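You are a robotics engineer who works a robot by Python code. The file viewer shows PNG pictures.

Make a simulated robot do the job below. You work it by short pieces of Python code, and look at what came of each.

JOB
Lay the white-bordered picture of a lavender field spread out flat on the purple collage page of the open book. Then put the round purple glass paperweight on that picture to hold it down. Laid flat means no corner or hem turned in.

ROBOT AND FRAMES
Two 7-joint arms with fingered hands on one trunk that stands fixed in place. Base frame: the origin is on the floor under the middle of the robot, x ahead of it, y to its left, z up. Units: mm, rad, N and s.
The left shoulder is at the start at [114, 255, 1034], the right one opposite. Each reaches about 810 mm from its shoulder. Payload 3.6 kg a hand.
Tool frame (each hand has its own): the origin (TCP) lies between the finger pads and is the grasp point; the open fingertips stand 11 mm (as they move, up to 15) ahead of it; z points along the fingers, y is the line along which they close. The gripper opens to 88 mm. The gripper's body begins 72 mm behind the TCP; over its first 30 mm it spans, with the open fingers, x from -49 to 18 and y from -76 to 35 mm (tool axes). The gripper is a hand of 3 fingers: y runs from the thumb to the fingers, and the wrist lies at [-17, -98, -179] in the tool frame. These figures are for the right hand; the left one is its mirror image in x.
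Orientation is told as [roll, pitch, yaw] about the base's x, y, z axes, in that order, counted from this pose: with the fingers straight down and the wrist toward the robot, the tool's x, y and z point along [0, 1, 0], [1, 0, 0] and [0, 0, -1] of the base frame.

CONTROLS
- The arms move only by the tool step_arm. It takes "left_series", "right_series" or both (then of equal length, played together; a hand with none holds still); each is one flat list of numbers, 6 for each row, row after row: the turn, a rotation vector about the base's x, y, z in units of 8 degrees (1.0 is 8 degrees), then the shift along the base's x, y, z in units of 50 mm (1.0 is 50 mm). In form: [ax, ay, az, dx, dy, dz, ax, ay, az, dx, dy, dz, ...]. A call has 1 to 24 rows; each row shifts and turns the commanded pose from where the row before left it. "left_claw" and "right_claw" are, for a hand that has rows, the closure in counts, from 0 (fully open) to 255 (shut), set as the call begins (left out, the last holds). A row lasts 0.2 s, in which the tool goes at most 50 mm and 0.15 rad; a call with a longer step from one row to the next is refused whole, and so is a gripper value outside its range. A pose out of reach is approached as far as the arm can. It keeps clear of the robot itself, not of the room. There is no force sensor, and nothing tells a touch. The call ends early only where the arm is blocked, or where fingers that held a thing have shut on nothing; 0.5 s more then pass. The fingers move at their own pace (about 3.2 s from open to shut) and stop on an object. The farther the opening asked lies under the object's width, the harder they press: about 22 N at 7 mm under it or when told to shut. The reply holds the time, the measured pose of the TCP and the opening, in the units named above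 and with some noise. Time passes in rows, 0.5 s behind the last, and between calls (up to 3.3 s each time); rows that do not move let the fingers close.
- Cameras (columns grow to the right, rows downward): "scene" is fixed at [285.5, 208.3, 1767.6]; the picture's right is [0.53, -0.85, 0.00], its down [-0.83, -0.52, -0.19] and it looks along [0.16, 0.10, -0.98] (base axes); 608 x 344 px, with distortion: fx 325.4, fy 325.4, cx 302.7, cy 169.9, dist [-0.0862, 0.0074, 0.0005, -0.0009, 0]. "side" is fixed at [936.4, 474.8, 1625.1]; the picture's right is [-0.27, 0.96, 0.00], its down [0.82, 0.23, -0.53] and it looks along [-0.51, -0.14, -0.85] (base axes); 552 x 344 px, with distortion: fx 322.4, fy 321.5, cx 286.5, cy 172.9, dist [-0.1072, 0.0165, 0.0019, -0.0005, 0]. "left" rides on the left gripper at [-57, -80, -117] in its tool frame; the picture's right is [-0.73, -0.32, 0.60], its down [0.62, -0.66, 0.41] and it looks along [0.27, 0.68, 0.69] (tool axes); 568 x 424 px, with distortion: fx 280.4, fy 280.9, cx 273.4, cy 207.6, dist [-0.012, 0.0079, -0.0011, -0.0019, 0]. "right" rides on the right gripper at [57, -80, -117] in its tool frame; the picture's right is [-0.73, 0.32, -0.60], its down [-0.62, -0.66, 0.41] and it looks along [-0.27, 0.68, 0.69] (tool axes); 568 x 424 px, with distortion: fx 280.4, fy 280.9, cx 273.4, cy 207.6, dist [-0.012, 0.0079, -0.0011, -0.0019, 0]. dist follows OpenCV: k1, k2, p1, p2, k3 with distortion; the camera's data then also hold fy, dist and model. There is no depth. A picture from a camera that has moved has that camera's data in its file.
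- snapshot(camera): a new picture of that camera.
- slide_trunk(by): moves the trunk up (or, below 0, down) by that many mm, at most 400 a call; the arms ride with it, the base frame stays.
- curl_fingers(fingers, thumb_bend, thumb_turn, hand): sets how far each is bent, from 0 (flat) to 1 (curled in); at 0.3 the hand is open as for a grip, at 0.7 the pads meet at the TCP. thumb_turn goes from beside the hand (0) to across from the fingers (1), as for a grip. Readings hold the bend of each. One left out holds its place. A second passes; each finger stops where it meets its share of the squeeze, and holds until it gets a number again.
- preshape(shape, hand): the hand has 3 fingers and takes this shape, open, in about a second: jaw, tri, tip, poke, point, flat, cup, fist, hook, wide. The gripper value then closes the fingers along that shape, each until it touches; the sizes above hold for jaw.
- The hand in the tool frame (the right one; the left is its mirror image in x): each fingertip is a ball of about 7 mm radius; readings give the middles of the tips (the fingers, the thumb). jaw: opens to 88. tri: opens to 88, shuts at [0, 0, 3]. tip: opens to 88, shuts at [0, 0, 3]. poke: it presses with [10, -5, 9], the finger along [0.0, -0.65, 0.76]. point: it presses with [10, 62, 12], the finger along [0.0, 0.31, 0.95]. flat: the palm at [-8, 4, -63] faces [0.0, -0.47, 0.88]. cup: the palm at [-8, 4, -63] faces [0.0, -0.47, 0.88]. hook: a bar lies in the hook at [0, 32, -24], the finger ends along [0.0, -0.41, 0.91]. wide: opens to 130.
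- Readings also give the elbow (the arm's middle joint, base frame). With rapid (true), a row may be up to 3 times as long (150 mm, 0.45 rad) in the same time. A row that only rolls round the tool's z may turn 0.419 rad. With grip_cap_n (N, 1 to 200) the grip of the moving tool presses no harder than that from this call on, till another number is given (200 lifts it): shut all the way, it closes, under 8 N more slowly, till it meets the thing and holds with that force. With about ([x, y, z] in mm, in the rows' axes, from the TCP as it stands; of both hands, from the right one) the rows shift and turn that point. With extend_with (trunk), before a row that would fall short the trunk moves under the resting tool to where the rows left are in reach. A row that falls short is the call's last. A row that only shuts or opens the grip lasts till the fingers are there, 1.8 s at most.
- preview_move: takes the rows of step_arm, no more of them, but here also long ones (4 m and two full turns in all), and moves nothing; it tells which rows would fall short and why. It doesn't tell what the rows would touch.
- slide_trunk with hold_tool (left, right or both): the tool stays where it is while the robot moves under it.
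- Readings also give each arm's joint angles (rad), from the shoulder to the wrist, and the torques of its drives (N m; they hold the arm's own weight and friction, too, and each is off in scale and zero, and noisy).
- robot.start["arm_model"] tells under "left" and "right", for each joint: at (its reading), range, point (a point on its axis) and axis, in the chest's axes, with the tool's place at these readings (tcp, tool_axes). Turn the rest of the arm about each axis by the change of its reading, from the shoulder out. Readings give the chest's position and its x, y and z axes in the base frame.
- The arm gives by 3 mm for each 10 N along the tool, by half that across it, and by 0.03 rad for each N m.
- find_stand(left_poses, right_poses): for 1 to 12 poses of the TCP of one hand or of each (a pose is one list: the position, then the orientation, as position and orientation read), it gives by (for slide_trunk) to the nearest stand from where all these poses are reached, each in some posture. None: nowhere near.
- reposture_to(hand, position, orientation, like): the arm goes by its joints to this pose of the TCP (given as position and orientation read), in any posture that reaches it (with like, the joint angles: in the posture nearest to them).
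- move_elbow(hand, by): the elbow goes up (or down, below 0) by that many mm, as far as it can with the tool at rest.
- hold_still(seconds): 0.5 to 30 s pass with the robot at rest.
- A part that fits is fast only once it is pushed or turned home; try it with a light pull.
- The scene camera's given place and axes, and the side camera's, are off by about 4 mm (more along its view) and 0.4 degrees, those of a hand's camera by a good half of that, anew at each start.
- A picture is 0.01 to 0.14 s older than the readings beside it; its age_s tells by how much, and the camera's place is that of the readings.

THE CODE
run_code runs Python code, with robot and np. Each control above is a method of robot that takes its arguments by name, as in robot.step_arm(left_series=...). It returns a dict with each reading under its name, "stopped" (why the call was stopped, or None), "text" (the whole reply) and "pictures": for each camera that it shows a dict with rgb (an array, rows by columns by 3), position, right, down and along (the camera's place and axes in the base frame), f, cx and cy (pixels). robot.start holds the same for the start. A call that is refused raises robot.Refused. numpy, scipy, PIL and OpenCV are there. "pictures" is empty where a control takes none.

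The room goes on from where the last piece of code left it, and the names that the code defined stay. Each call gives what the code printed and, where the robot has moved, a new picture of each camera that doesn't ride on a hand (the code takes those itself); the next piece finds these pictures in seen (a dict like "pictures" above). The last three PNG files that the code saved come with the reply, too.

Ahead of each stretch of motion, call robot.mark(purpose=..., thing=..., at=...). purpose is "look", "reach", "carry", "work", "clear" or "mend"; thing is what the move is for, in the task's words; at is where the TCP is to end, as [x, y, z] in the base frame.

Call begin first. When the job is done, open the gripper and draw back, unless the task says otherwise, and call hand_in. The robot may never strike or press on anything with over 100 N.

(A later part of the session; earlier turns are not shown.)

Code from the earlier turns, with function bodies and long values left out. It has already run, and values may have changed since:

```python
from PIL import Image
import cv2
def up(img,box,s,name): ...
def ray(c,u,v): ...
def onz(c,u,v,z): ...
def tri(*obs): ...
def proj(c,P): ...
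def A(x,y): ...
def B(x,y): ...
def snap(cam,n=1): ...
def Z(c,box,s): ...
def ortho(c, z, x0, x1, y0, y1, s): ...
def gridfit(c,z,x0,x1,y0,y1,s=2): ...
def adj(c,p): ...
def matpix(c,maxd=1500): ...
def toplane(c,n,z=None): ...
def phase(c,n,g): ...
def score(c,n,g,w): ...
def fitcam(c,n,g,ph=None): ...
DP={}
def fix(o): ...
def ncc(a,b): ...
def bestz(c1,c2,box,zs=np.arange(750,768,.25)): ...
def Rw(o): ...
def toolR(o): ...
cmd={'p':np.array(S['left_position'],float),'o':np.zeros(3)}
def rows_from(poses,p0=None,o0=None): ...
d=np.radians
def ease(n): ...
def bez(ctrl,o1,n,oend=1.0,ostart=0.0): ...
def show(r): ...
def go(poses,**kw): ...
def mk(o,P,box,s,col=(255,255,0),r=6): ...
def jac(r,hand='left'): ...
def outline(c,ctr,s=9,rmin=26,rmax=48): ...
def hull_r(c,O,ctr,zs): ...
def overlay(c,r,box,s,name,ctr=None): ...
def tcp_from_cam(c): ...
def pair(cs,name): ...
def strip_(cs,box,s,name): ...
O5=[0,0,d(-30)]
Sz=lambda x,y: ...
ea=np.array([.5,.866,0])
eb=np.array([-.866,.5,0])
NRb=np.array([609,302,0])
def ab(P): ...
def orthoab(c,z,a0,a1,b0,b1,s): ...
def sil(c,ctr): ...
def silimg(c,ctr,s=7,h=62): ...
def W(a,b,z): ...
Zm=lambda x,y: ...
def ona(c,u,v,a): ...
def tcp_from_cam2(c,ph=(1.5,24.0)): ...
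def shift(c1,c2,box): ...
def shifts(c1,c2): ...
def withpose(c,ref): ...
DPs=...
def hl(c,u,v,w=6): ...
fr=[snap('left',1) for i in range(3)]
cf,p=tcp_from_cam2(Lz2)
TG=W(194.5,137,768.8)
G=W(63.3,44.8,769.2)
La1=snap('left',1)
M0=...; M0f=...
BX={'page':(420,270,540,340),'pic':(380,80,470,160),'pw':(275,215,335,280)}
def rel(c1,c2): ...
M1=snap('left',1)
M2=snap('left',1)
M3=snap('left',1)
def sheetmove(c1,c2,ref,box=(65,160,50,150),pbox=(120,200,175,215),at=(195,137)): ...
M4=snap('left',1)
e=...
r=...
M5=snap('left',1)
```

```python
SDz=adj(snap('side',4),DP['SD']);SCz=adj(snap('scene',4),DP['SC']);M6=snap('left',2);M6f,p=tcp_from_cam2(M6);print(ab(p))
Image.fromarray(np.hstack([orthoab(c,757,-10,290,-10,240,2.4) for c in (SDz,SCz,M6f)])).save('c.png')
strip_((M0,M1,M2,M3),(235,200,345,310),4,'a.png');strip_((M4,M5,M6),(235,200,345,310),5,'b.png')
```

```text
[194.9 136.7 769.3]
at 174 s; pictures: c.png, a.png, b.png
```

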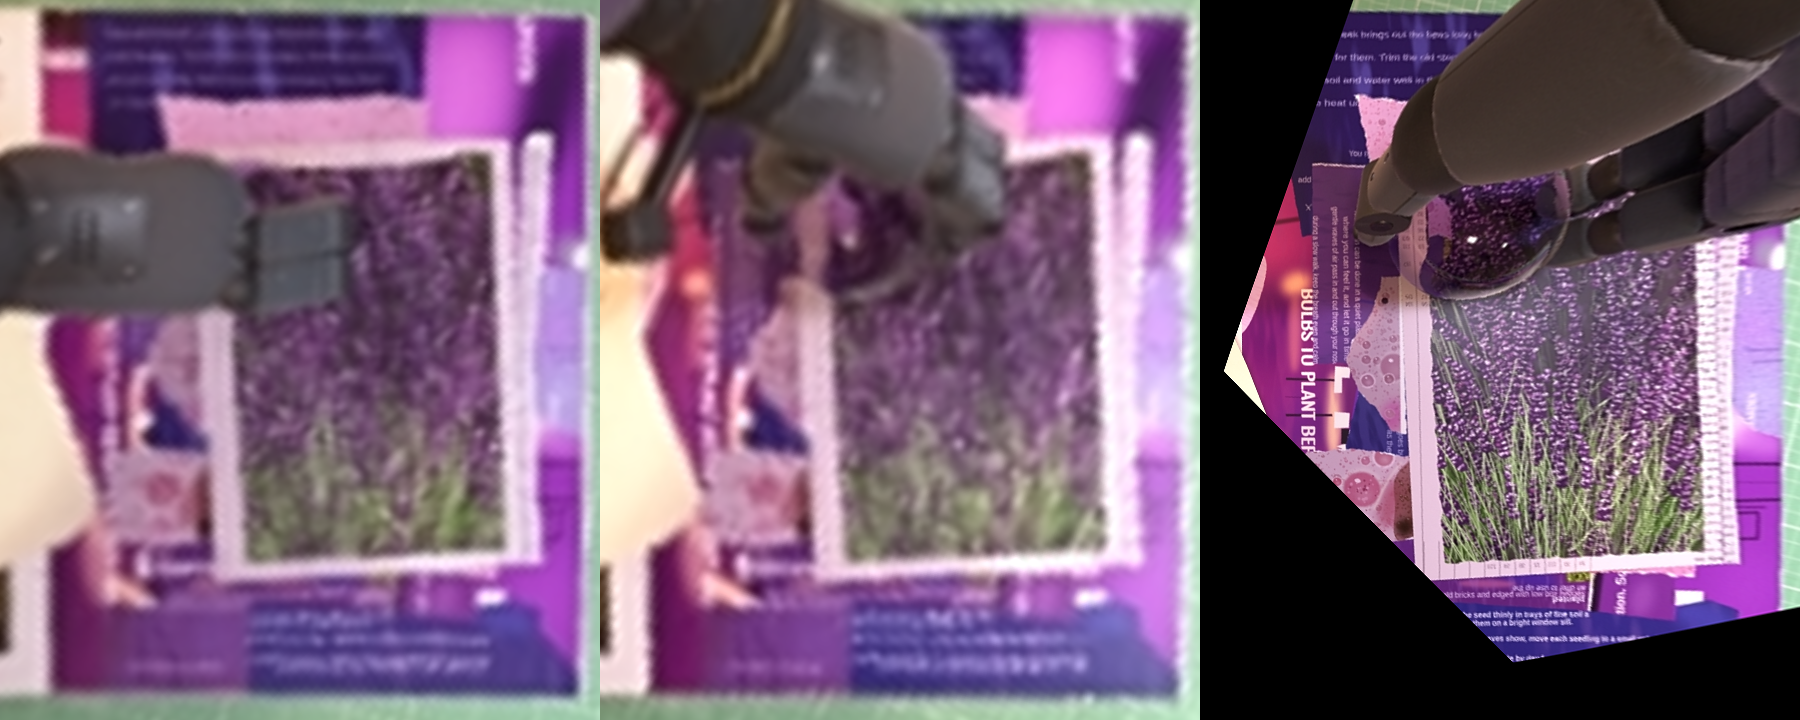

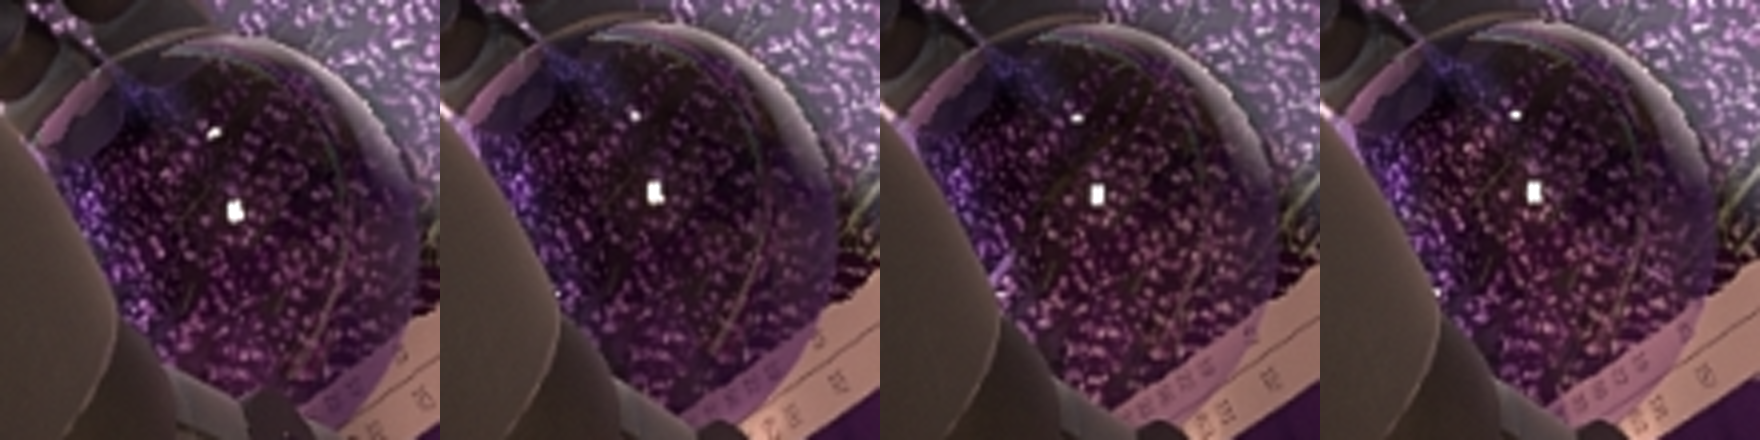

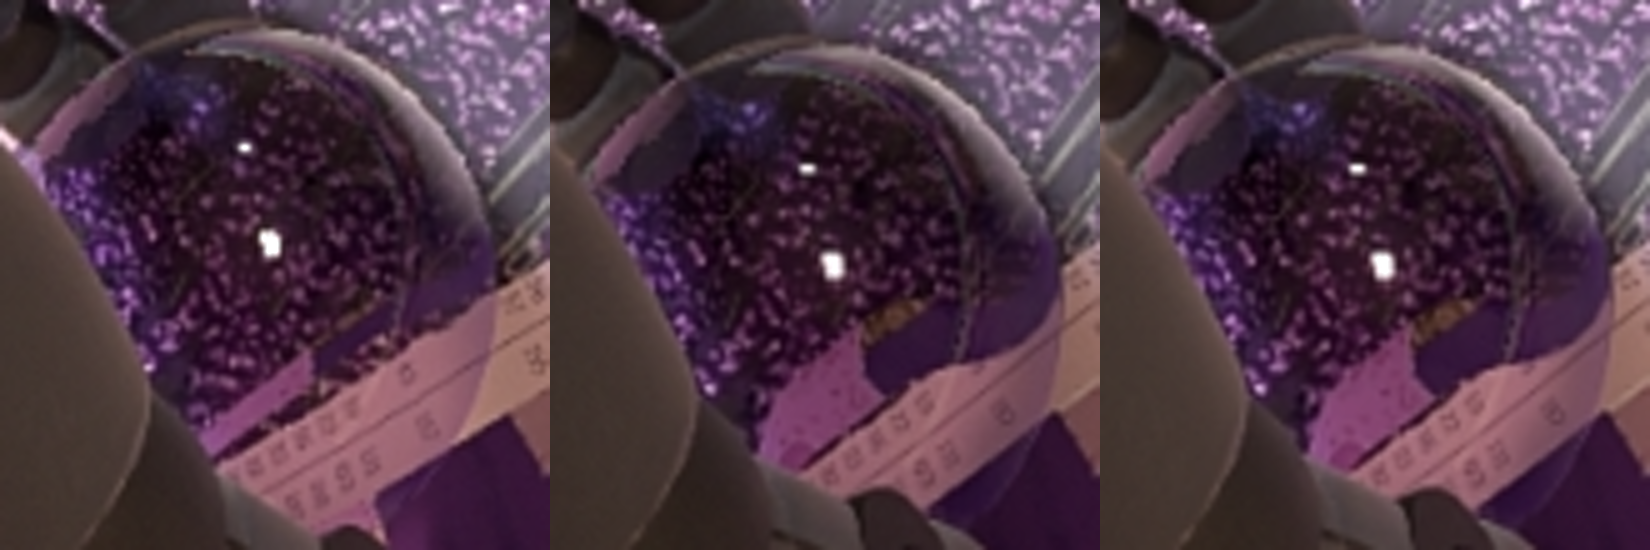

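```python
O9=[0,0,d(-32.5)]
robot.mark(purpose='mend',thing='white-bordered picture of a lavender field',at=W(194.5,161,769).round().tolist())
path=[(W(194.5,137,768.8),O5),(W(194.5,137,768.8),[0,.015,d(-30)]),(W(194.5,137,768.4),[0,.035,d(-30)]),(W(194.5,137,767.6),[0,.05,d(-30)])]
path+=[(W(194.5,137+25*e,767.6),[0,.05,d(-30-2.5*e)]) for e in ease(6)]
path+=[(W(194.5,162,768.4),[0,.025,d(-32.5)]),(W(194.5,161,769.0),O9)]
pv=robot.preview_move(left_series=rows_from(path));print(pv['text'])
if pv['text'].startswith('every'):
    r=go(path,left_claw=62)
    r=go([(cmd['p'],cmd['o'])],left_claw=108,grip_cap_n=7)
    N0=snap('left',1);N0f,p=tcp_from_cam2(N0);print(ab(p),hl(N0,293,251,9))
    SDz=adj(snap('side',2),DP['SD']);SCz=adj(snap('scene',2),DP['SC'])
    up(N0['rgb'],(0,0,568,424),2,'a.png')
    Image.fromarray(np.hstack([orthoab(c,757,-10,290,-10,240,2.4) for c in (SDz,SCz,N0f)])).save('c.png')
```

```text
every row is in reach
left fingertips at the last pose, as now bent (base frame): [[593.0, 521.0, 767.0], [603.0, 538.0, 767.0], [539.0, 567.0, 767.0]]
stopped None t 177.1 cmd [568.  549.4 769. ] [0.0, 0.0, -0.567]
   left_position [568.7, 548.2, 769.5]
   left_orientation [-0.002, -0.003, -0.565]
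   left_gripper_width 67.0
   left_bend [0.4, 0.39, 0.99]
   left_fingertips [[-10.1, 39.9, 2.5], [10.0, 41.0, 3.4], [-0.6, -42.3, 2.7]]
   left_joint angles [-1.014, 1.864, 0.843, 1.21, 2.419, -0.771, -1.059]
   left_joint torques [9.46, 4.5, 5.4, -1.61, 0.33, 0.14, -0.03]
   left_elbow [227.3, 547.0, 1048.4]
   chest position [99.9, 1.0, 1037.1]
stopped None t 178.8 cmd [568.  549.4 769. ] [0.0, 0.0, -0.567]
   left_position [568.9, 548.1, 769.9]
   left_orientation [-0.002, -0.004, -0.565]
   left_gripper_width 54.3
   left_bend [0.46, 0.45, 0.99]
   left_fingertips [[-10.2, 33.5, 3.6], [10.6, 34.0, 3.6], [0.0, -35.8, 2.7]]
   left_joint angles [-1.014, 1.866, 0.843, 1.21, 2.419, -0.771, -1.058]
   left_joint torques [9.22, 3.77, 5.26, -1.36, 0.27, 0.17, -0.07]
   left_elbow [227.3, 547.0, 1048.4]
   chest position [99.9, 0.9, 1037.1]
[195.6 160.1 769.1] [292.01, 251.78]
at 179 s; pictures: scene, side, a.png, c.png
```

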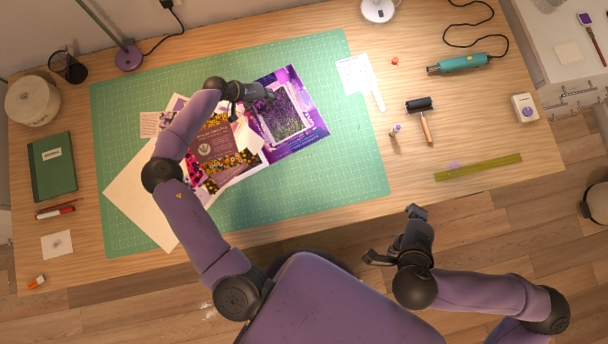

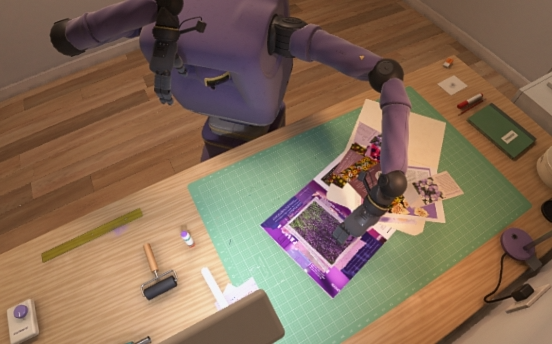

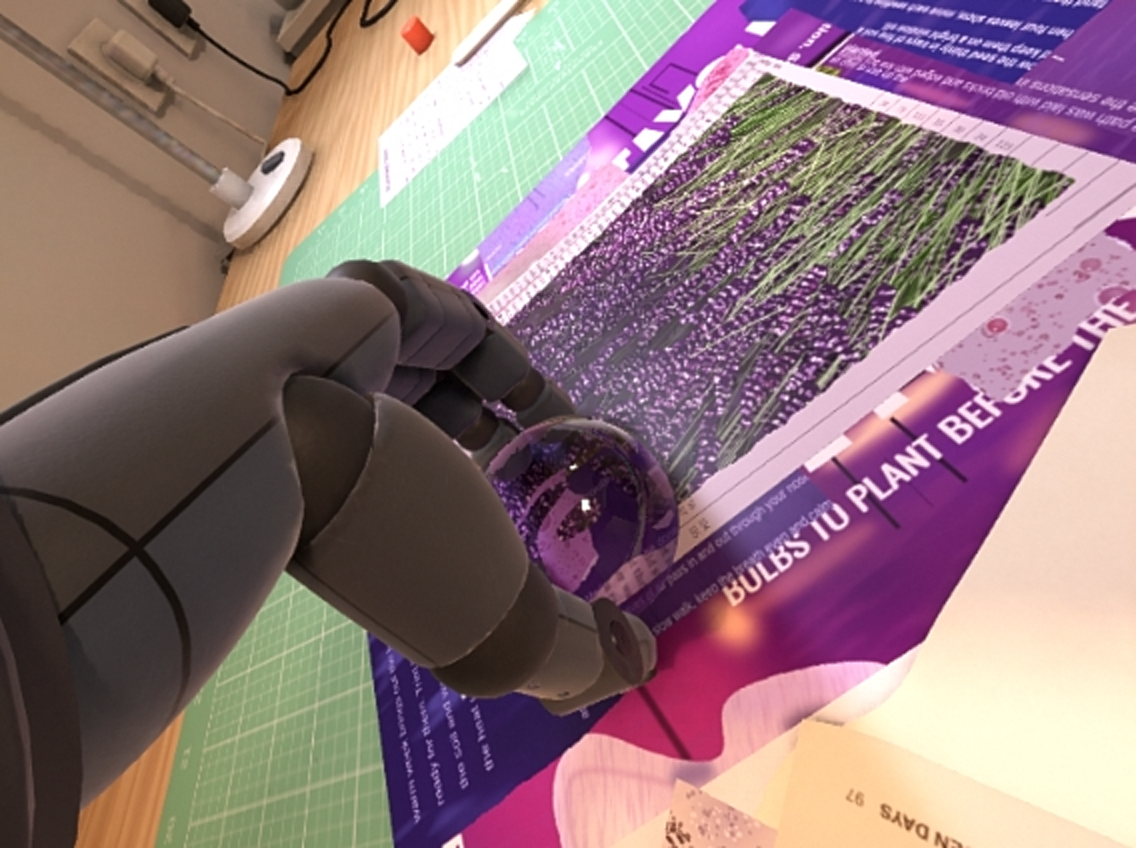

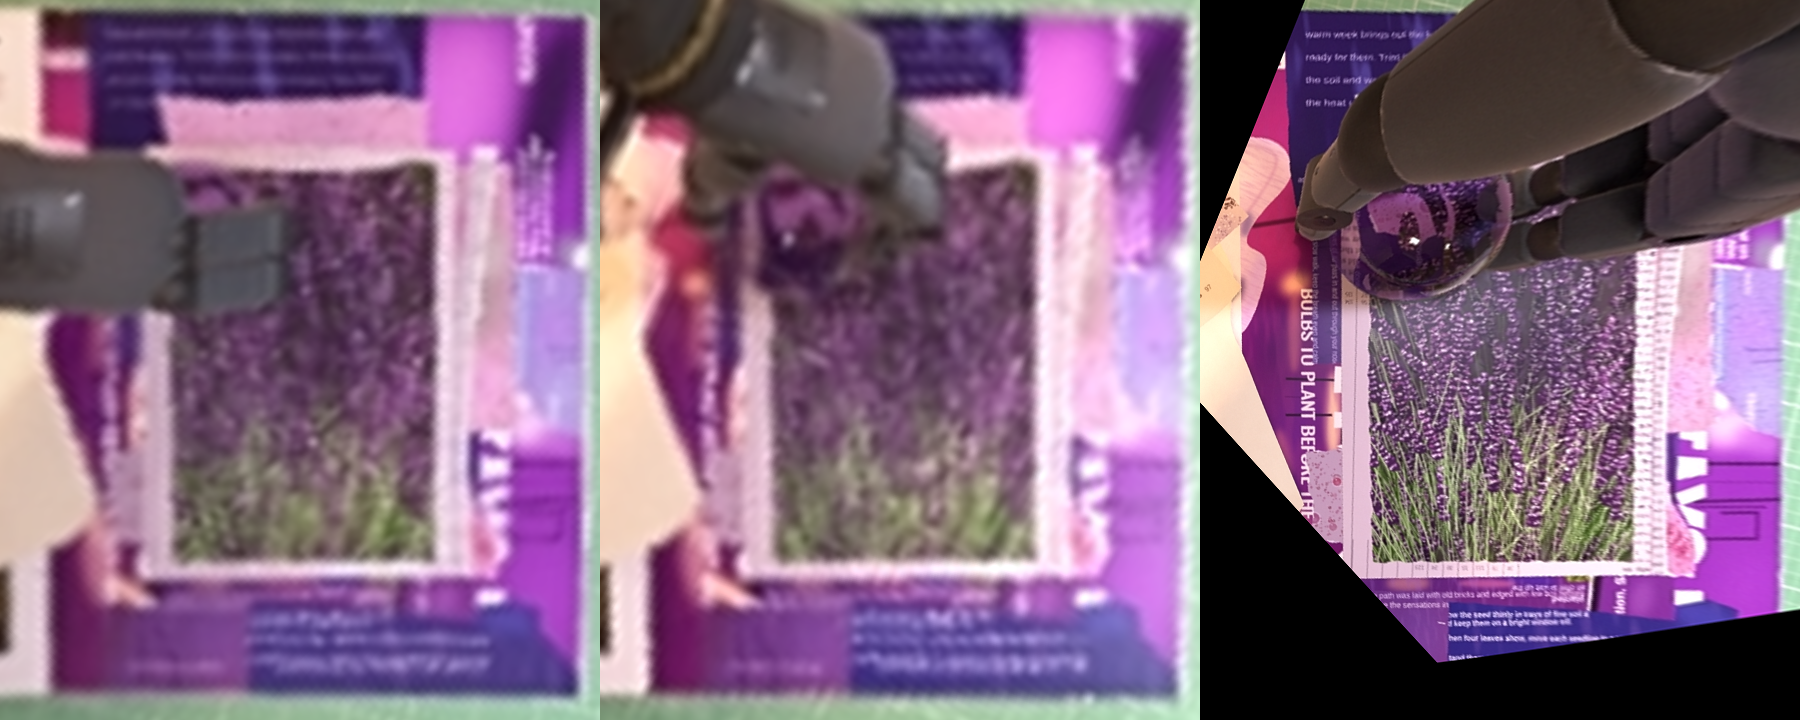

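```python
TG=W(77,62.5,768.7)
robot.mark(purpose='carry',thing='round purple glass paperweight',at=TG.round().tolist())
c0=cmd['p'].copy()
path=bez([c0+[0,0,18],c0+[0,0,27],TG+[0,0,27],TG+[0,0,18],TG],O5,19)
r=go(path)
P0_=snap('left',1);P0f,p=tcp_from_cam2(P0_);print(ab(p),hl(P0_,293,253,9))
up(P0_['rgb'],(0,0,568,424),2,'a.png')
o=orthoab(P0f,757,20,240,0,130,4.5)
a_,b_=ab(p)[:2];mk(o,(a_,b_),(20,240,0,130),4.5,(255,255,0),int(29*4.5));mk(o,(a_,b_),(20,240,0,130),4.5)
Image.fromarray(o).save('b.png')
```

```text
stopped None t 182.9 cmd [594.6 398.4 768.7] [0.0, 0.0, -0.524]
   left_position [596.0, 397.2, 769.3]
   left_orientation [-0.006, -0.002, -0.522]
   left_gripper_width 54.1
   left_bend [0.46, 0.45, 0.99]
   left_fingertips [[-10.5, 33.5, 1.8], [9.4, 33.8, 3.0], [0.0, -35.8, 2.7]]
   left_joint angles [-0.836, 2.049, 0.625, 1.614, 2.032, -0.433, -0.344]
   left_joint torques [11.11, 5.26, 6.27, -1.66, 0.22, 0.59, -0.09]
   left_elbow [265.0, 523.7, 1085.5]
   chest position [100.2, 0.8, 1037.1]
[ 77.4  61.4 770. ] [292.85, 255.37]
at 183 s; pictures: scene, side, a.png, b.png
```

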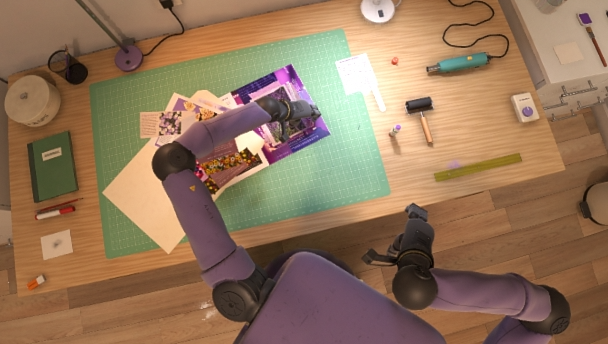

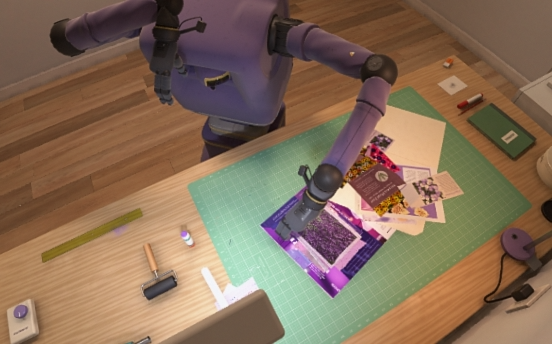

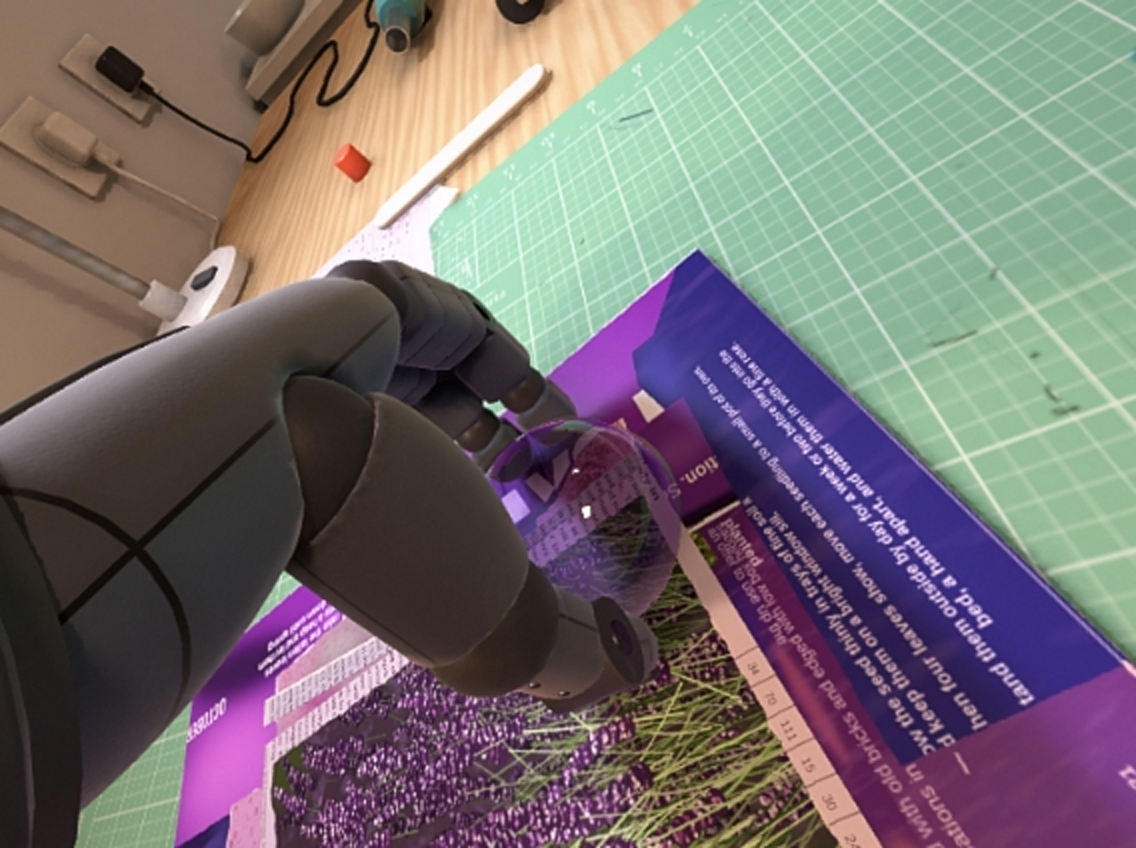

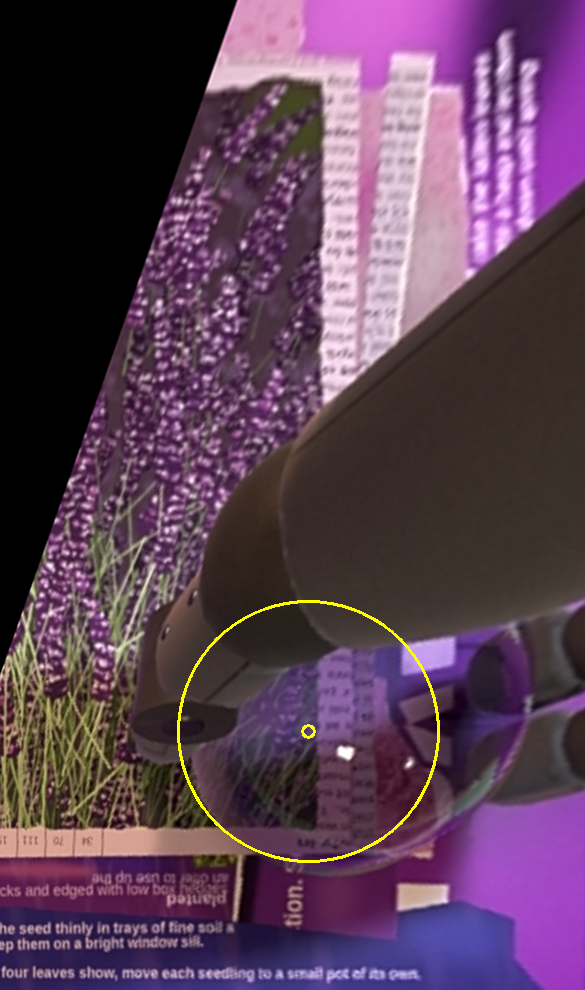

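```python
BX={'page':(400,260,500,370),'pic':(270,365,380,420),'pw':(275,215,335,280)}
robot.mark(purpose='clear',thing='round purple glass paperweight',at=cmd['p'].round().tolist())
r=go([(cmd['p'],cmd['o'])],left_claw=45)
Q=[snap('left',1) for i in range(6)]
def track(cs,h0):
    h=h0
    for c in cs:
        h=hl(c,int(round(h[0])),int(round(h[1])),9) or h
        sp=shift(P0_,c,BX['page']);ss=shift(P0_,c,BX['pic'])
        dpg=onz(P0_,450+sp[0],315+sp[1],757)-onz(P0_,450,315,757);ds=onz(P0_,325+ss[0],392+ss[1],757)-onz(P0_,325,392,757)-dpg
        dw=onz(P0_,*h,787)-onz(P0_,292.85,255.37,787)-dpg
        print('pw a,b',np.round([dw@ea,dw@eb],2).tolist(),'sheet a,b',np.round([ds@ea,ds@eb],2).tolist(),ss[2],h)
    return h
h=track(Q,[292.85,253])
Image.fromarray(np.vstack([np.hstack([cv2.resize(c['rgb'][185:385,220:390],None,fx=3,fy=3,interpolation=cv2.INTER_CUBIC) for c in cs]) for cs in (Q[:3],Q[3:])])).save('b.png')
```

```text
stopped None t 183.9 cmd [594.6 398.4 768.7] [0.0, 0.0, -0.524]
   left_position [596.1, 397.4, 769.0]
   left_orientation [-0.006, -0.002, -0.522]
   left_gripper_width 73.6
   left_bend [0.37, 0.37, 0.98]
   left_fingertips [[-9.8, 43.2, 4.5], [10.0, 43.6, 4.4], [0.0, -44.4, 3.4]]
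   left_joint angles [-0.84, 2.051, 0.627, 1.613, 2.033, -0.433, -0.347]
   left_joint torques [11.09, 4.22, 5.64, -1.28, 0.11, 0.42, -0.06]
   left_elbow [263.3, 524.1, 1085.9]
   chest position [100.1, 0.7, 1037.1]
pw a,b [-0.28, -2.57] sheet a,b [-0.36, -2.46] 0.82 [291.08, 249.17]
pw a,b [-1.56, -5.02] sheet a,b [-1.05, -3.6] 0.73 [291.36, 243.34]
pw a,b [-1.84, -5.43] sheet a,b [-1.87, -4.2] 0.36 [291.47, 242.42]
pw a,b [-2.25, -5.62] sheet a,b [-1.94, -4.04] 0.65 [291.98, 241.55]
pw a,b [-2.72, -5.27] sheet a,b [-4.18, 4.31] 0.22 [293.02, 241.5]
pw a,b [-3.27, -5.29] sheet a,b [-3.25, -4.9] 0.55 [293.97, 240.81]
at 188 s; pictures: scene, side, b.png
```

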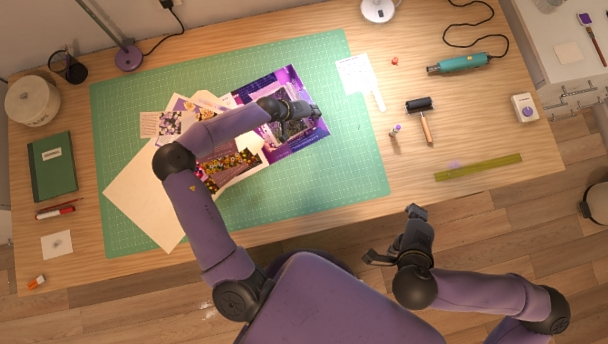

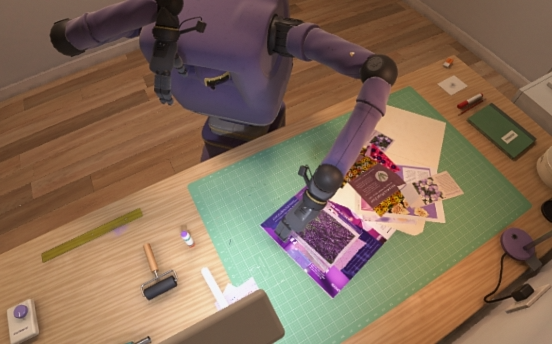

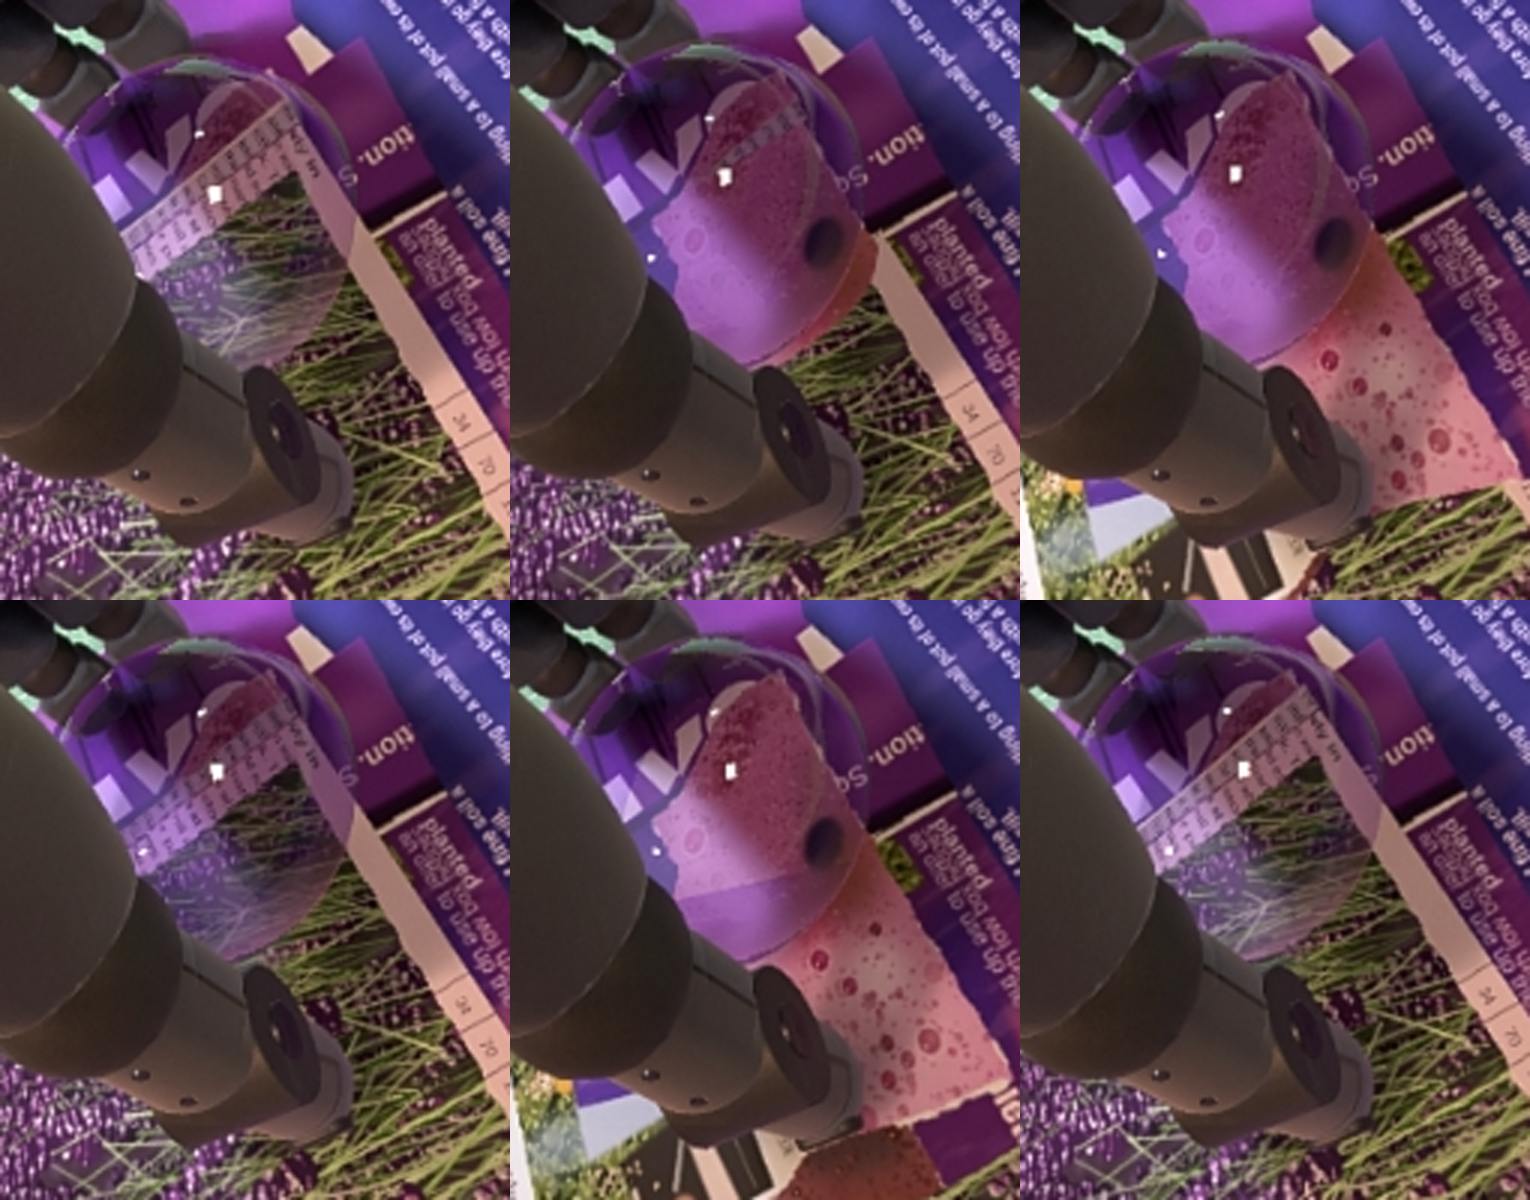

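```python
UP=W(72,54,835)
robot.mark(purpose='clear',thing='round purple glass paperweight',at=UP.round().tolist())
r=go(bez([W(75,56,780),W(73,54,800),UP],O5,7))
U=[snap('left',1) for i in range(8)]
Uf,p=tcp_from_cam2(U[0]);print(ab(p))
ims=[orthoab(withpose(c,Uf),757,10,130,-5,115,3.6) for c in U]
Image.fromarray(np.vstack([np.hstack(ims[:4]),np.hstack(ims[4:])])).save('b.png')
up(U[-1]['rgb'],(0,0,568,424),2,'a.png')
Image.fromarray(np.hstack([c['rgb'] for c in (Q[2],Q[4],fr[1])])).save('c.png')
```

```text
stopped None t 189.9 cmd [599.4 389.9 835. ] [0.0, 0.0, -0.524]
   left_position [600.4, 389.1, 834.9]
   left_orientation [-0.006, -0.002, -0.522]
   left_gripper_width 73.6
   left_bend [0.37, 0.37, 0.98]
   left_fingertips [[-10.4, 43.8, 4.0], [10.7, 43.6, 3.8], [0.0, -44.4, 3.4]]
   left_joint angles [-0.679, 2.061, 0.614, 1.641, 2.033, -0.564, -0.279]
   left_joint torques [10.92, 5.46, 6.0, -1.49, 0.13, 0.38, -0.05]
   left_elbow [257.1, 521.1, 1116.8]
   chest position [97.8, 1.5, 1041.1]
[ 72.6  53.  834.7]
at 195 s; pictures: scene, side, b.png, a.png, c.png
```

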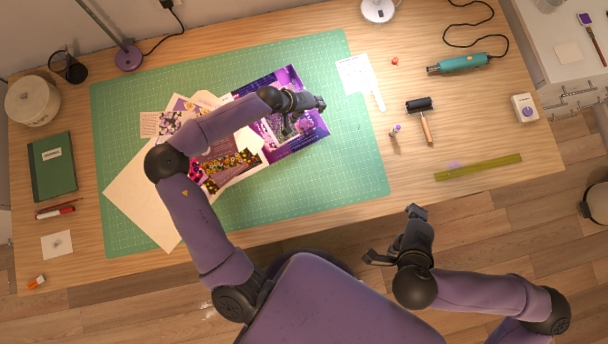

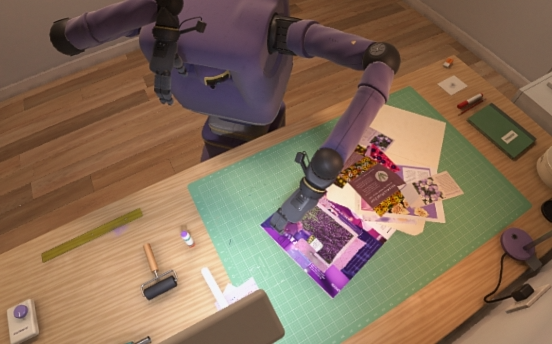

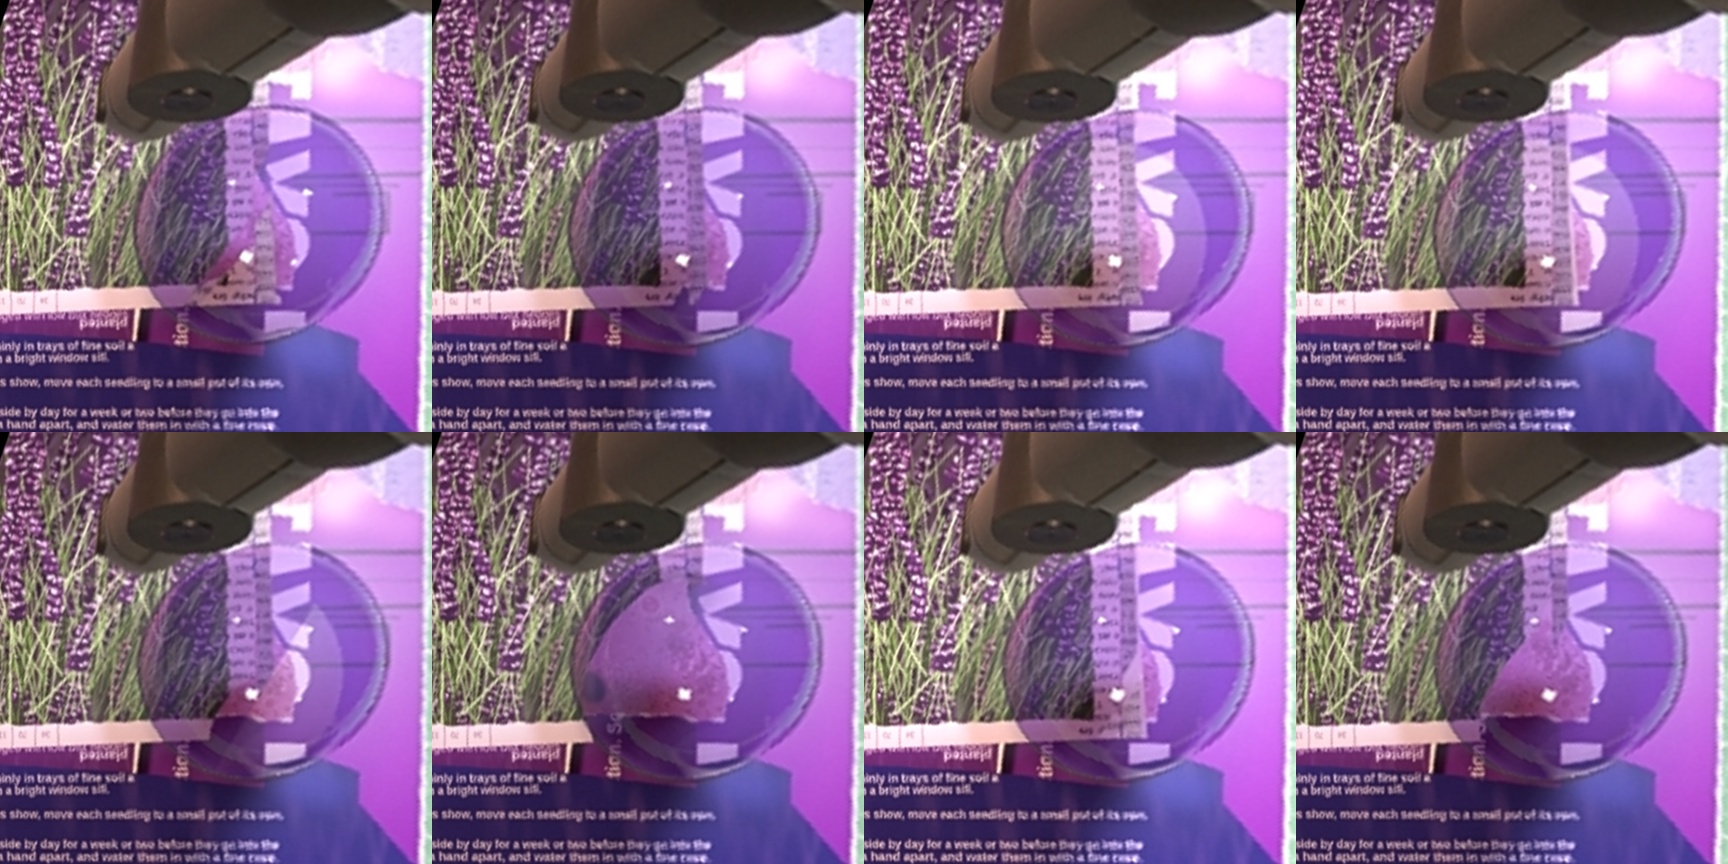

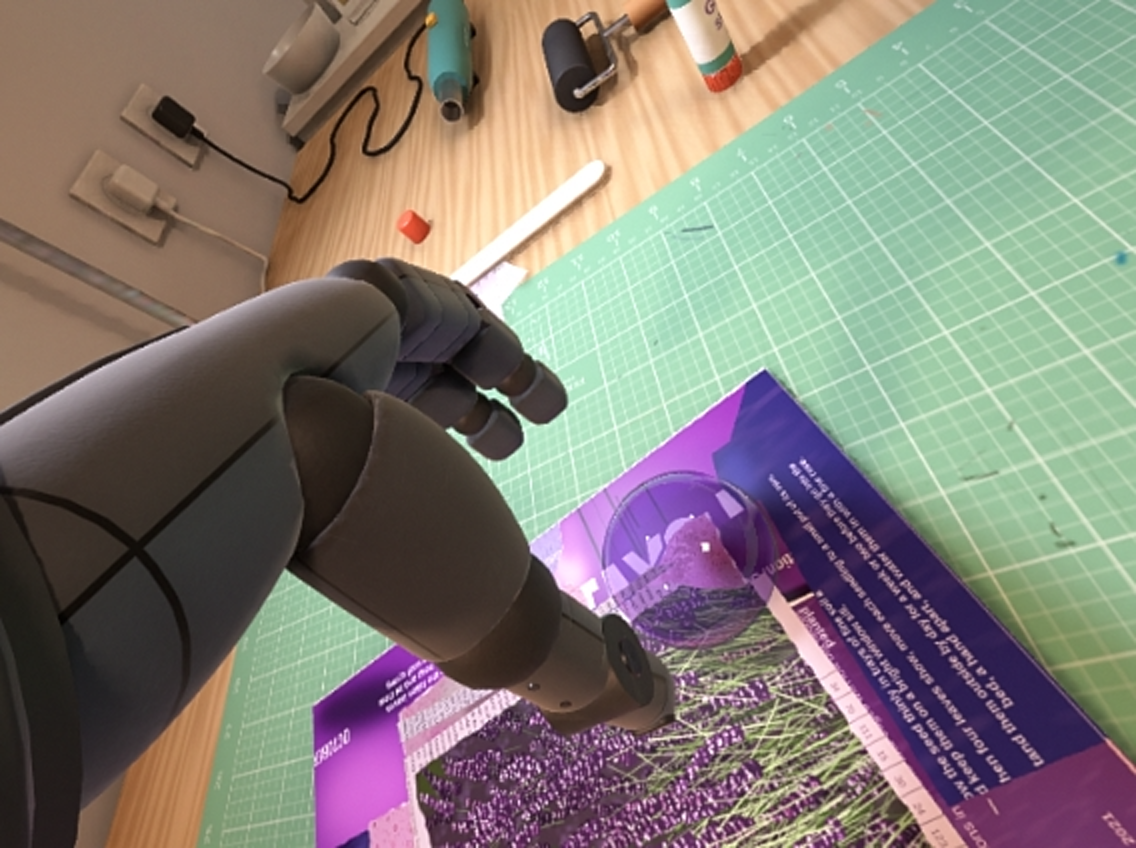

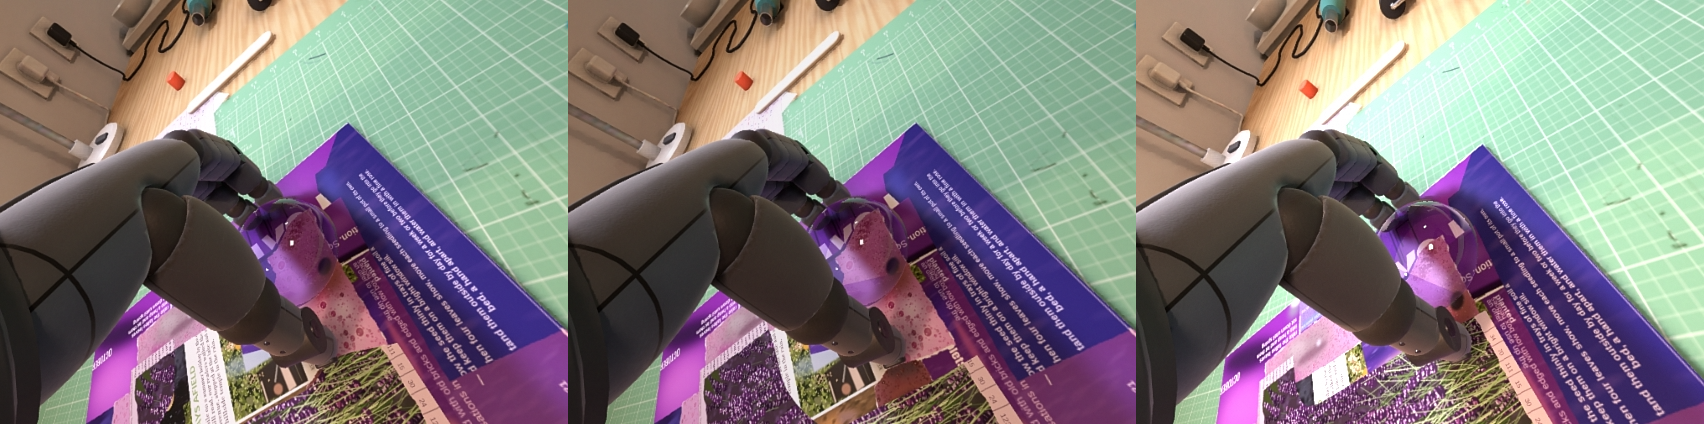

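```python
V=[snap('left',1) for i in range(3)]
h=[349,274]
for c in U+V:
    h=hl(c,int(round(h[0])),int(round(h[1])),4) or h
    print(h,np.round(ab(onz(Uf,*h,787))[:2],2).tolist(),shift(U[0],c,(350,340,430,420)),shift(U[0],c,(420,260,500,340)))
ims=[orthoab(withpose(c,Uf),757,10,130,-5,115,4.5) for c in V]
Image.fromarray(np.hstack(ims)).save('b.png')
Image.fromarray(np.hstack([c['rgb'] for c in V])).save('c.png')
```

```text
[351.67, 276.35] [52.24, 59.95] [0.0, -0.0, 1.0] [-0.0, 0.0, 1.0]
[351.71, 274.4] [51.59, 58.94] [-0.02, -0.56, 1.0] [-0.07, -0.2, 1.0]
[352.02, 274.1] [51.32, 58.89] [0.11, -0.77, 0.99] [-0.06, -0.21, 1.0]
[352.06, 273.7] [51.17, 58.7] [0.21, -1.12, 0.99] [-0.01, -0.13, 1.0]
[352.23, 273.69] [51.07, 58.75] [0.25, -1.18, 0.98] [-0.01, -0.1, 1.0]
[352.21, 273.35] [50.97, 58.57] [0.34, -1.34, 0.96] [0.0, -0.14, 1.0]
[352.1, 272.9] [50.88, 58.29] [0.36, -1.49, 0.97] [-0.0, -0.14, 1.0]
[352.38, 272.92] [50.74, 58.4] [0.35, -1.5, 0.94] [0.0, -0.15, 1.0]
[352.55, 272.24] [50.43, 58.1] [0.54, -1.64, 0.99] [0.0, -0.13, 1.0]
[352.36, 272.3] [50.55, 58.06] [0.72, -1.72, 0.98] [-0.02, -0.17, 1.0]
[352.26, 272.12] [50.54, 57.93] [0.54, -1.62, 0.99] [-0.0, -0.13, 1.0]
at 200 s; pictures: b.png, c.png
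```

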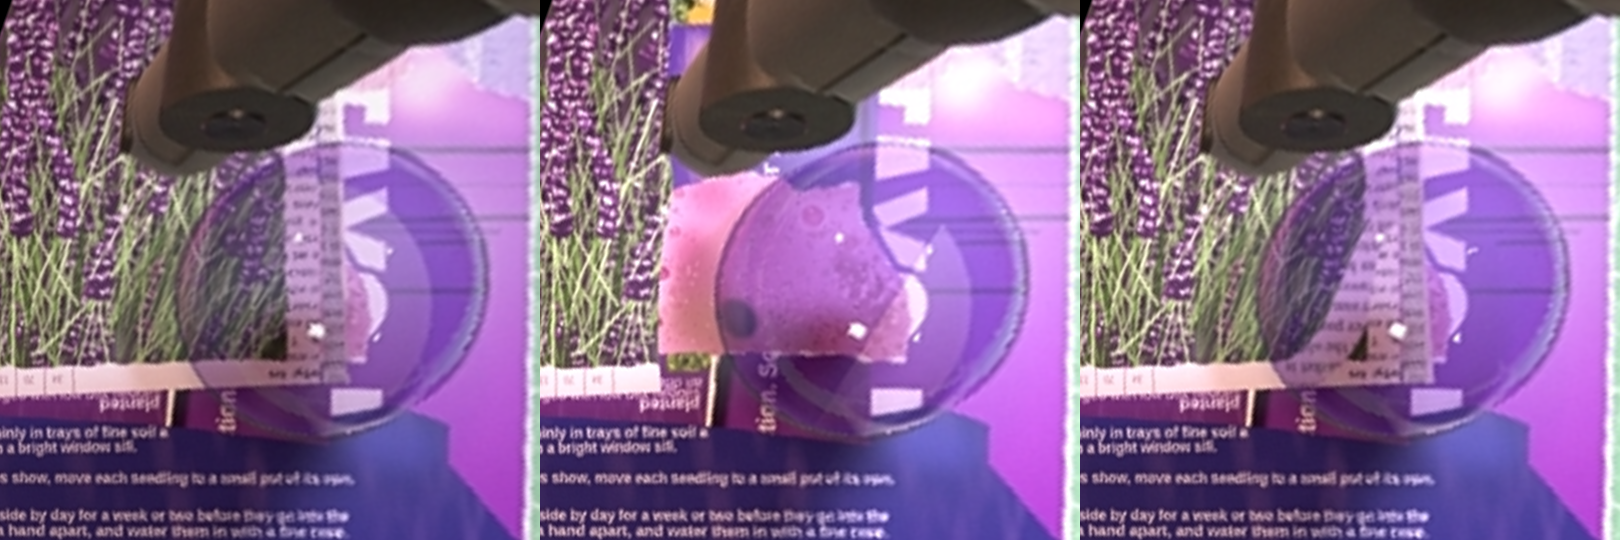

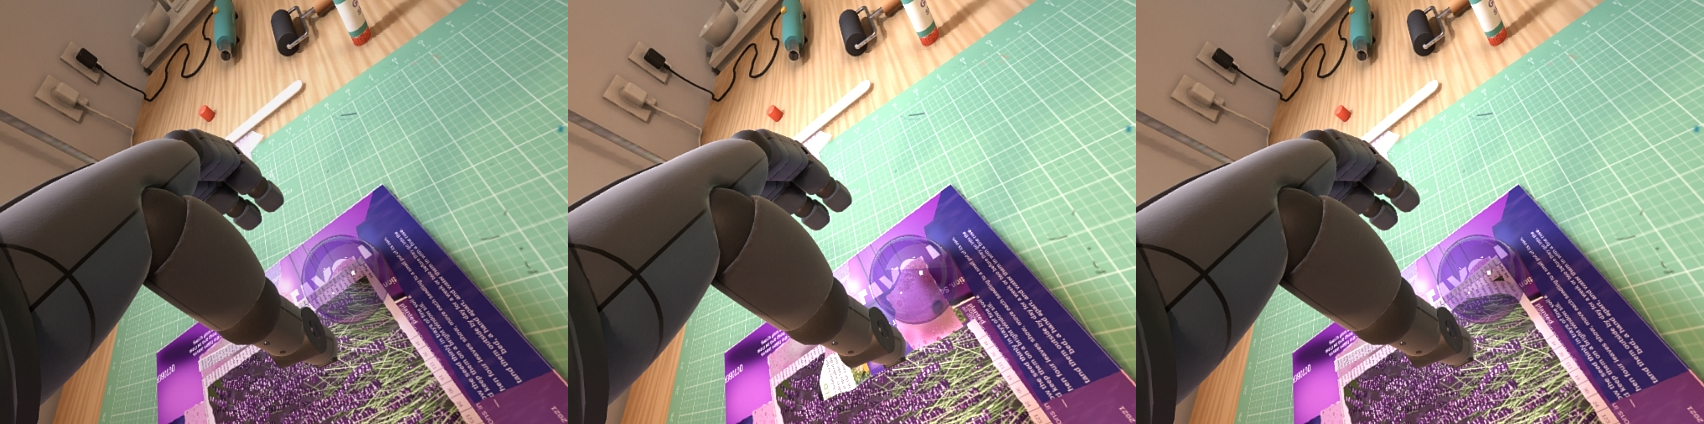

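```python
def Mp(a,b,z=756.9): 
    p=NRb+a*ea+b*eb;return (p[0],p[1],z)
def silortho(c,a,b,box,s=5.5):
    o=orthoab(c,757,*box,s)
    for uv in sil(c,Mp(a,b))[::2]:
        mk(o,ab(onz(c,*uv,757)),box,s,(255,255,0),1)
    mk(o,(a,b),box,s,(0,255,255),3);return o
Image.fromarray(np.hstack([silortho(withpose(V[0],Uf),63,47.3,(15,120,0,105)),silortho(withpose(fr[2],cf),63,42.5,(15,120,-5,100)),silortho(P0f,76,61.4,(25,130,5,110))])).save('a.png')
```

```text
at 200 s; pictures: a.png
```

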